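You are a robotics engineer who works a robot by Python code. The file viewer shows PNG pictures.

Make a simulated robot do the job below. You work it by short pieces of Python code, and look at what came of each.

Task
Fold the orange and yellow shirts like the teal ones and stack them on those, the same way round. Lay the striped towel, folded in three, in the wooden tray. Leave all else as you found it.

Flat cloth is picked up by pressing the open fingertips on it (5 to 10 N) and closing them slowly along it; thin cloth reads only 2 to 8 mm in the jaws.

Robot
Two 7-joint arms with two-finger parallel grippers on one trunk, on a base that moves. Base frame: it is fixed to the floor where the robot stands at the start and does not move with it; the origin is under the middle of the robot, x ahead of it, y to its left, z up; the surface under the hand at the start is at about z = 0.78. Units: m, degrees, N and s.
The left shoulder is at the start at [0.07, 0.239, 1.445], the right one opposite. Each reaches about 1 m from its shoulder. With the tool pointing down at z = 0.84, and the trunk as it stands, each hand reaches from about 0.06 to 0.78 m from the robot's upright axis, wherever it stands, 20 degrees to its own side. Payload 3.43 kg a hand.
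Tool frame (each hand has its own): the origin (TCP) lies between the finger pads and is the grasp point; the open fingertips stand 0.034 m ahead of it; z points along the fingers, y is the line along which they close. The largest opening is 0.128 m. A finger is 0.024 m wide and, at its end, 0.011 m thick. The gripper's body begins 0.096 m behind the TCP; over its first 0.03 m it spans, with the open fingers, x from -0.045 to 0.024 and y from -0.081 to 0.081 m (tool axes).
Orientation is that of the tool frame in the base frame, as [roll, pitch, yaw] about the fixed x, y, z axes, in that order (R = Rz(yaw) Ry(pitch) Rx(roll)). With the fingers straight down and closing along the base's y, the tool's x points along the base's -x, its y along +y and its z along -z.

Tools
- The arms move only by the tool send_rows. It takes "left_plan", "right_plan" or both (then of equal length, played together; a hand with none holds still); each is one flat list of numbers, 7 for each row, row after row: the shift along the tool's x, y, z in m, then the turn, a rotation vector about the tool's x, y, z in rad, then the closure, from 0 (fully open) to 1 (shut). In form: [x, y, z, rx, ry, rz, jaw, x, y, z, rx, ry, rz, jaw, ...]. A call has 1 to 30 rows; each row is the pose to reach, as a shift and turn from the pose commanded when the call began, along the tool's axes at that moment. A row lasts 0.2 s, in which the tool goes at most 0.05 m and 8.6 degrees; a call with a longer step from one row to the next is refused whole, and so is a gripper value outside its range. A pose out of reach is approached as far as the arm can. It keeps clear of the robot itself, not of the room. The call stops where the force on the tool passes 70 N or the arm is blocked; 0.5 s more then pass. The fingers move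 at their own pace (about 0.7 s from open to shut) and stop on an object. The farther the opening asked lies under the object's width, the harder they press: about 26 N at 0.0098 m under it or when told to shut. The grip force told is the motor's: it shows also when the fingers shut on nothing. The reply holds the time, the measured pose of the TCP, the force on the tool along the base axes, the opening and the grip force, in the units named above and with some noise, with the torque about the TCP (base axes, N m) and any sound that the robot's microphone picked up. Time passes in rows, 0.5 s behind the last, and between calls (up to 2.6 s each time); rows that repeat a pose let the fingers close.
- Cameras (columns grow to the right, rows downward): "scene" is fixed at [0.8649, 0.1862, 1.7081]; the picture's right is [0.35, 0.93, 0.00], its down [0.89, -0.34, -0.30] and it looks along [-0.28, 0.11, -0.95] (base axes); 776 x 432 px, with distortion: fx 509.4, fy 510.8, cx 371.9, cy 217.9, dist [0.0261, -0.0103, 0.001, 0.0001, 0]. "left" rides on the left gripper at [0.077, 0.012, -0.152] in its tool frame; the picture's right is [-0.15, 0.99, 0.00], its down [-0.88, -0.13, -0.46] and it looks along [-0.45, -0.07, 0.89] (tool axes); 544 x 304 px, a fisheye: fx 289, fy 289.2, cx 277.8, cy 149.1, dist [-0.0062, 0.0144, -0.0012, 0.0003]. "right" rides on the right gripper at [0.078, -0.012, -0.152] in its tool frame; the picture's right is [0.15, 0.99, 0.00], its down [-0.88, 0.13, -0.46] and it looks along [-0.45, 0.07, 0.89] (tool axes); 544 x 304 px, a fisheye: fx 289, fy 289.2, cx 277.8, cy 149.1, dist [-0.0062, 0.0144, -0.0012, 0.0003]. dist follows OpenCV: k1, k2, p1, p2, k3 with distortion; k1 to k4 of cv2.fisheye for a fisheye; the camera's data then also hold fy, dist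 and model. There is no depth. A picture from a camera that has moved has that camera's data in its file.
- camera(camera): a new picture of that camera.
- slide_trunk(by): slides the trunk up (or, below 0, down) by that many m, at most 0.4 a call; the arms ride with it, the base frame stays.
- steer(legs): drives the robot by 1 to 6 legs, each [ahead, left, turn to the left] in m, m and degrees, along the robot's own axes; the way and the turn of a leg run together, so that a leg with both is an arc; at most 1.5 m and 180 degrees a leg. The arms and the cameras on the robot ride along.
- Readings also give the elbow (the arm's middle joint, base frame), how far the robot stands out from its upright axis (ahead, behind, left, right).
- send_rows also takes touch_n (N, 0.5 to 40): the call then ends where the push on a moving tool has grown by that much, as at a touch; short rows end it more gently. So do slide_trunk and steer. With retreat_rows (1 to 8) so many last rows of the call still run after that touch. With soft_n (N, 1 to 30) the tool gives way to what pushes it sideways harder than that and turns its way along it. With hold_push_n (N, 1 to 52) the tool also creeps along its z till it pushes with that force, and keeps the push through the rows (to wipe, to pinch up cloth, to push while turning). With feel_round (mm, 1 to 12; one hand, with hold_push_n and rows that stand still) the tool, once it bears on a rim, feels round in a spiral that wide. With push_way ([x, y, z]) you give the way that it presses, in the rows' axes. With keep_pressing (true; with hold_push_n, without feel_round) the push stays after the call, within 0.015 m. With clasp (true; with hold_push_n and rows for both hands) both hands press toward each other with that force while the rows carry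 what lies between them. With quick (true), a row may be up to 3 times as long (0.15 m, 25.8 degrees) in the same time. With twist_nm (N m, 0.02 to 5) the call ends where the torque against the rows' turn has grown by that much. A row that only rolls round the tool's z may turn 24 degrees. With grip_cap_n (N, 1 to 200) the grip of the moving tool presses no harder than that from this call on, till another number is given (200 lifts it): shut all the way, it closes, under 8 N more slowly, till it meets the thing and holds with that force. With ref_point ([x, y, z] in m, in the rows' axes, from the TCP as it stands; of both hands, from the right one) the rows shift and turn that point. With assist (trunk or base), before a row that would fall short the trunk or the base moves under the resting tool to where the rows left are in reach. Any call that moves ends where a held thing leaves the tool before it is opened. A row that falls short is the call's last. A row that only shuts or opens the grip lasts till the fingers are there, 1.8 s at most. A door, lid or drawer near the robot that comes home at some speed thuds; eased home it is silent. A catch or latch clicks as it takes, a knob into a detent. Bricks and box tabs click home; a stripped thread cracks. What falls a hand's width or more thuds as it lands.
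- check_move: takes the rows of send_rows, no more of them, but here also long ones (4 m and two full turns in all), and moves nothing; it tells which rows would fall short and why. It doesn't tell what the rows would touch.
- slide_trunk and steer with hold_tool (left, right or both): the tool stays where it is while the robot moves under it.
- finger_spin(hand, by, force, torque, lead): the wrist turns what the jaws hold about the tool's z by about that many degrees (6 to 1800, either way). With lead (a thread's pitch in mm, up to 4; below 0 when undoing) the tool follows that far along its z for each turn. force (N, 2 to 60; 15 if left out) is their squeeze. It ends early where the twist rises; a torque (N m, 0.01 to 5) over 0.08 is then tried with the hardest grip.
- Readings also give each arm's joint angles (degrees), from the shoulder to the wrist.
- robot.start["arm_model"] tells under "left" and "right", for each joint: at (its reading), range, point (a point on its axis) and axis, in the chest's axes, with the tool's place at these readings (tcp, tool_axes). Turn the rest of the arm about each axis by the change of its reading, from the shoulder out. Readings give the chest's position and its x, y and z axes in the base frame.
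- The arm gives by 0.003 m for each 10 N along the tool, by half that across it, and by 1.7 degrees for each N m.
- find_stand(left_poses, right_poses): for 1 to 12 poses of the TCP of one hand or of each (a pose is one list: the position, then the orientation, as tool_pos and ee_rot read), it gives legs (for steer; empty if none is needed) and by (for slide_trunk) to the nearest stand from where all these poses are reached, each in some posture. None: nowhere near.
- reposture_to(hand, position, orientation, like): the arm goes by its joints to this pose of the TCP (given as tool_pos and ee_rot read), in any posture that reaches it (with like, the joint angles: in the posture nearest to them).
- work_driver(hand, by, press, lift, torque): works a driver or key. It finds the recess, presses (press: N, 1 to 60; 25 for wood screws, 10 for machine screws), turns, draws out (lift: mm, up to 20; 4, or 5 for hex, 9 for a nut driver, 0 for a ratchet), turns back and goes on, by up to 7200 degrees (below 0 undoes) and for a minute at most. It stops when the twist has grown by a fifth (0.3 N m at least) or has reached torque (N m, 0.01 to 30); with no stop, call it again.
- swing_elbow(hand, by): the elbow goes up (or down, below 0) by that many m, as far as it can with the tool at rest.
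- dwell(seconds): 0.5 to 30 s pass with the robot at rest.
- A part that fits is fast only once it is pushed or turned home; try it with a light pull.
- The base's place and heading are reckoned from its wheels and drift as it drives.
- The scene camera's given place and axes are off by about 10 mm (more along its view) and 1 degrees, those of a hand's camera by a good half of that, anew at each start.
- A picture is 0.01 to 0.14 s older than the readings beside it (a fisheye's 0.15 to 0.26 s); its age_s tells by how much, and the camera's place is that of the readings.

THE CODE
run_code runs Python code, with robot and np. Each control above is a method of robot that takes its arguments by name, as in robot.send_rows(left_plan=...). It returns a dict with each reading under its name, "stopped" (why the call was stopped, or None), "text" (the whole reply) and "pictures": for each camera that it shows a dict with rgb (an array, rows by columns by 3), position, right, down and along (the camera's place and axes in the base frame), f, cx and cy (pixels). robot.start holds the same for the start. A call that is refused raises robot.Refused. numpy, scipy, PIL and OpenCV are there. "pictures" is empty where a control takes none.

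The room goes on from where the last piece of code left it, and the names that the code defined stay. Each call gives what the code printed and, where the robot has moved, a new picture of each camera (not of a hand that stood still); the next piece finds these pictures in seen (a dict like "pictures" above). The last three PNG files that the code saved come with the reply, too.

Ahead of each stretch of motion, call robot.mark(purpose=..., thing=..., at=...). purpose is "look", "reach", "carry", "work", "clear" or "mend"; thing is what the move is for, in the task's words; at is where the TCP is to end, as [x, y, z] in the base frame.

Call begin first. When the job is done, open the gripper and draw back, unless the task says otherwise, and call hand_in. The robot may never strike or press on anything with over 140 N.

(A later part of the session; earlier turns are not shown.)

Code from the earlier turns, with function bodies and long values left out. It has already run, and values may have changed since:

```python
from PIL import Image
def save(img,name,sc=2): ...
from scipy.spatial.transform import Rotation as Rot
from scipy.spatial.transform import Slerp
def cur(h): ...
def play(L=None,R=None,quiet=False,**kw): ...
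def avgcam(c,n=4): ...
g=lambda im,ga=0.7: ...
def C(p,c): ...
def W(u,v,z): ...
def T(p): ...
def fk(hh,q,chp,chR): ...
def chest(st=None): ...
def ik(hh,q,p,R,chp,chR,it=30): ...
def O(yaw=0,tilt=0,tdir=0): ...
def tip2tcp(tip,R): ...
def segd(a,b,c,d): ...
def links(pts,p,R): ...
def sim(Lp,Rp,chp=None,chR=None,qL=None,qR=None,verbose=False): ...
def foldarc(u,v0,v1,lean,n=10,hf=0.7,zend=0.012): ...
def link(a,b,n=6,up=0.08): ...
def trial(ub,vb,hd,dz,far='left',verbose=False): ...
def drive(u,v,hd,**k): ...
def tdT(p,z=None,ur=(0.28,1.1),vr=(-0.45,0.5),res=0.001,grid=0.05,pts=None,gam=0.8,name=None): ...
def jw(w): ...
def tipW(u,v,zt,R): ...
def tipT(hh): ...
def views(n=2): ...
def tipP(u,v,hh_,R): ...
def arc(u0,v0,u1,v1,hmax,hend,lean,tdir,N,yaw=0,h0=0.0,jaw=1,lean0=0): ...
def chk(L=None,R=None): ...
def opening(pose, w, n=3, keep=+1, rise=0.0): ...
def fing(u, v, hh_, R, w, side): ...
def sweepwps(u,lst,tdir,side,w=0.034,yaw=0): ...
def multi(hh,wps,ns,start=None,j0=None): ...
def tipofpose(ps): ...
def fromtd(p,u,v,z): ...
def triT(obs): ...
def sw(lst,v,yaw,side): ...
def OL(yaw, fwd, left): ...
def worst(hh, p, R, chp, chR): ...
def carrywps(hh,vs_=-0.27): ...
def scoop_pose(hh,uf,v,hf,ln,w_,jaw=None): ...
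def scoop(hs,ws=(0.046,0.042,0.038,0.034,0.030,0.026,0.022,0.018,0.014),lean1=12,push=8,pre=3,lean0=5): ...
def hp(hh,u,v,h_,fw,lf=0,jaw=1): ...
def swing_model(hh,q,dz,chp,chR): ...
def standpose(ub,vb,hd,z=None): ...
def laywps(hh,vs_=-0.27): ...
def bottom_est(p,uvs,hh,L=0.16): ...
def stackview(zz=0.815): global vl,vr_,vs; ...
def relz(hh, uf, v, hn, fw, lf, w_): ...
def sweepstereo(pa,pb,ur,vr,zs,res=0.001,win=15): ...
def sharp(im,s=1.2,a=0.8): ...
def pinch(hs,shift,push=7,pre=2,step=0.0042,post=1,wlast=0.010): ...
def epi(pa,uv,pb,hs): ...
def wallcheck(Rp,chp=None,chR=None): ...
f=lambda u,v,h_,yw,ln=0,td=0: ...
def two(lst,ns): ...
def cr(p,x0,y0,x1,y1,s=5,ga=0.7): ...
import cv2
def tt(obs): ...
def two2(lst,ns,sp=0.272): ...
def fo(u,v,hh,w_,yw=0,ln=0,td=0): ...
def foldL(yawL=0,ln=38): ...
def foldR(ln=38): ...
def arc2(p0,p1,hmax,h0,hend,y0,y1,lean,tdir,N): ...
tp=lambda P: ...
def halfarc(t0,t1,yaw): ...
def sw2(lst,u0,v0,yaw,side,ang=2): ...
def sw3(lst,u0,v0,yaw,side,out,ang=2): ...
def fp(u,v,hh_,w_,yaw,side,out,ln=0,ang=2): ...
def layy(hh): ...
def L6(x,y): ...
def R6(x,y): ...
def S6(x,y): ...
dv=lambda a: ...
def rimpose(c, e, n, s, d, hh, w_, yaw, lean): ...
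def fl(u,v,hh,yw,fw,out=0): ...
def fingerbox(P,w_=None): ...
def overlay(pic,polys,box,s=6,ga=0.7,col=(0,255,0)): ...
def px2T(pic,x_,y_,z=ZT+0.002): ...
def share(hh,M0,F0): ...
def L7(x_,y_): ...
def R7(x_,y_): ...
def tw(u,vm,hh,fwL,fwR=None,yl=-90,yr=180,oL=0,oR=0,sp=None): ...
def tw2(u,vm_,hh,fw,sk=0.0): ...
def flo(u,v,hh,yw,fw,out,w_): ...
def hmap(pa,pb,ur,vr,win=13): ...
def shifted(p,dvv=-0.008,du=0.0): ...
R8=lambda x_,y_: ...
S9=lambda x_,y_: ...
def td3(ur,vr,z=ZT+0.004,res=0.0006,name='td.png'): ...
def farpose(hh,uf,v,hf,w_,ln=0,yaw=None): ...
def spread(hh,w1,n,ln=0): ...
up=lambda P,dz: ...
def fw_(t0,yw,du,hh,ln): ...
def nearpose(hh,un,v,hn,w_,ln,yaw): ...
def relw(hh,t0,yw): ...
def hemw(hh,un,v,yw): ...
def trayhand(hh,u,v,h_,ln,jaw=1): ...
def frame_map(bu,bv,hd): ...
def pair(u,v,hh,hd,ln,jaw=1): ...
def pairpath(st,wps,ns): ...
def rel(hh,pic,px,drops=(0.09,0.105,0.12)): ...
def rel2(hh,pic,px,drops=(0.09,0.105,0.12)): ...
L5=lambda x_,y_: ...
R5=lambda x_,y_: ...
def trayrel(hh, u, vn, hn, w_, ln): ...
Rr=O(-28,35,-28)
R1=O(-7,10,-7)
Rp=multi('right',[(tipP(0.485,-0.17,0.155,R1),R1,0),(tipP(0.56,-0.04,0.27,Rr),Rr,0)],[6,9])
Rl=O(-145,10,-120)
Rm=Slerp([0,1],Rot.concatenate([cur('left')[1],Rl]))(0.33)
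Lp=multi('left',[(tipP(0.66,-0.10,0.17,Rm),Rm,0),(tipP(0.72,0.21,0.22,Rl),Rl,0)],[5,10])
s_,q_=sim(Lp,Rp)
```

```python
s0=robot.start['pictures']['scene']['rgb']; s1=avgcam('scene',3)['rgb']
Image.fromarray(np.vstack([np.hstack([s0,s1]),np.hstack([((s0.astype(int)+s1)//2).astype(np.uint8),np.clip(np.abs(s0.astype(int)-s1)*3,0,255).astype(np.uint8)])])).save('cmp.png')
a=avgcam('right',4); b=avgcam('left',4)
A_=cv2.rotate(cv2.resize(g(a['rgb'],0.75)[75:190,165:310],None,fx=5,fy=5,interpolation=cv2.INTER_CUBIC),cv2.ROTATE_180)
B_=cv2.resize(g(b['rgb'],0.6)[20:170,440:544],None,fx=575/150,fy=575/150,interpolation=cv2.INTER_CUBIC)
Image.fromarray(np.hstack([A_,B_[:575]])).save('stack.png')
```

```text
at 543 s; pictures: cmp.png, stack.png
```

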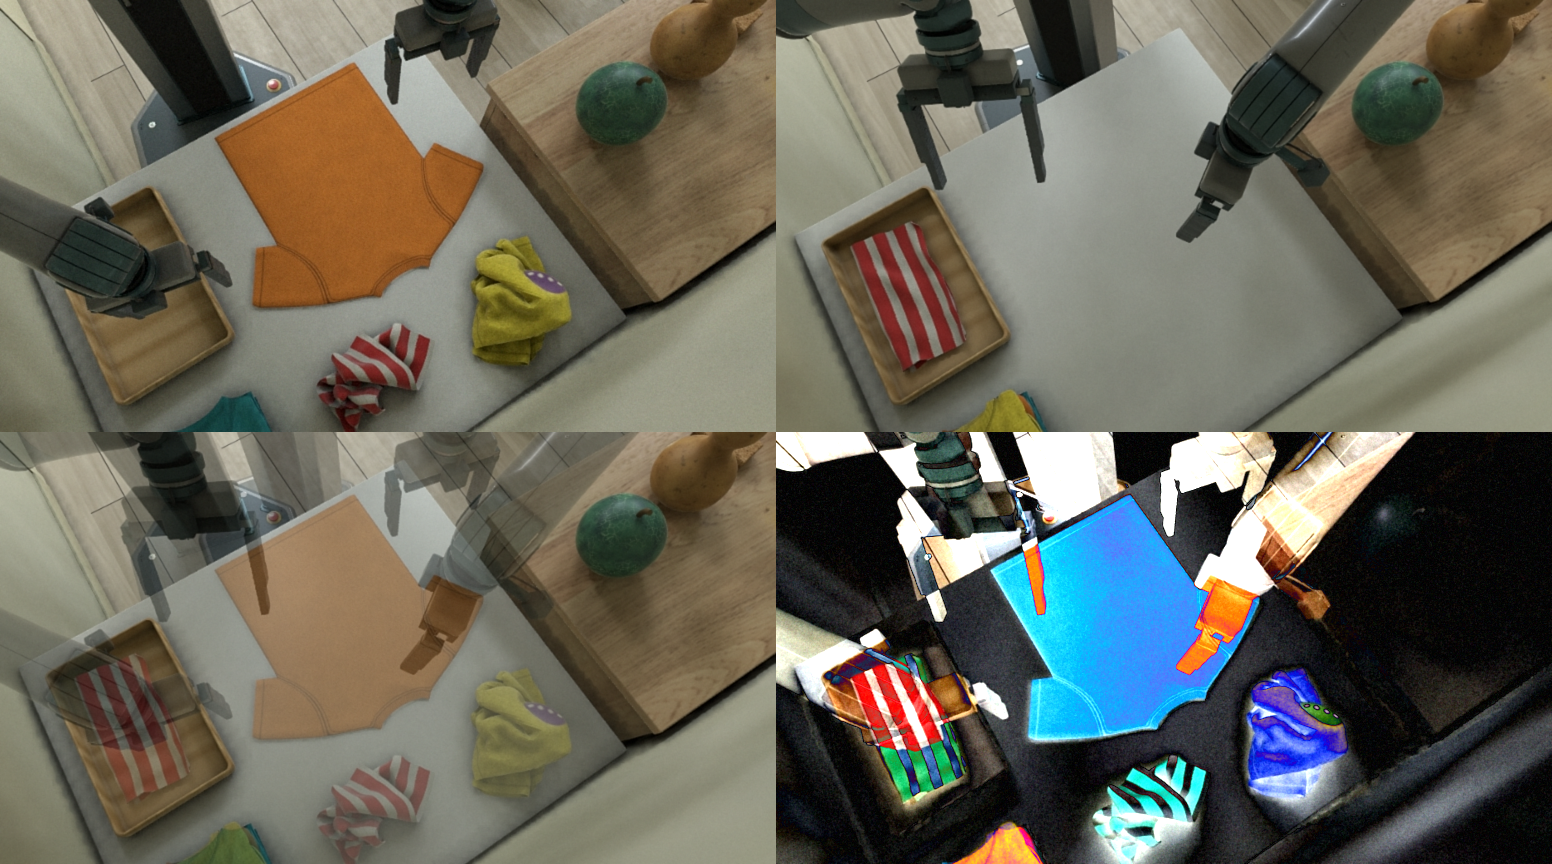

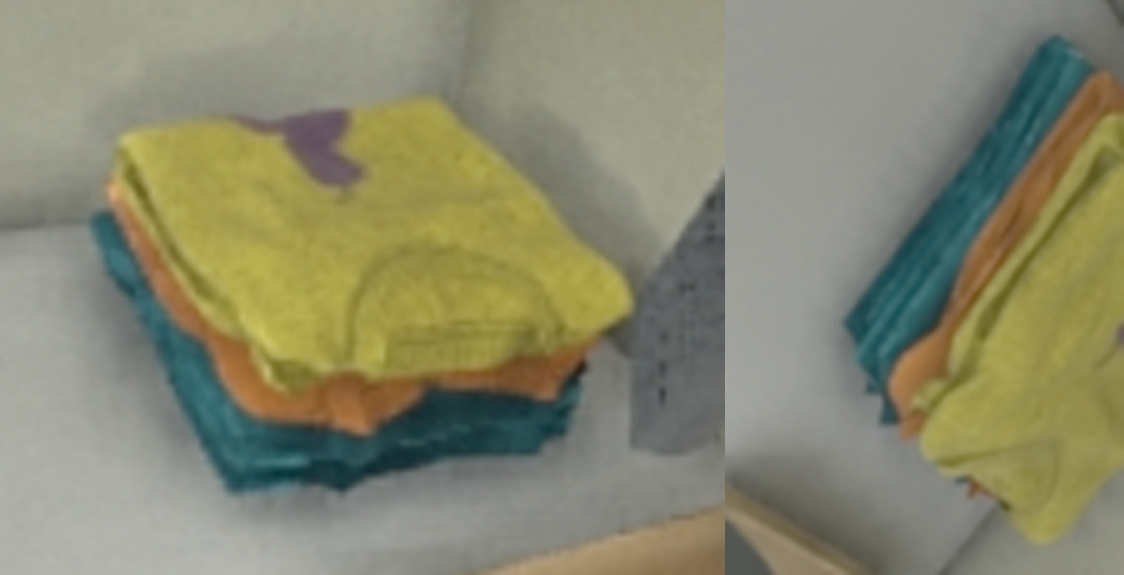

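Request:
hand_in()

```text
Handed in.
```

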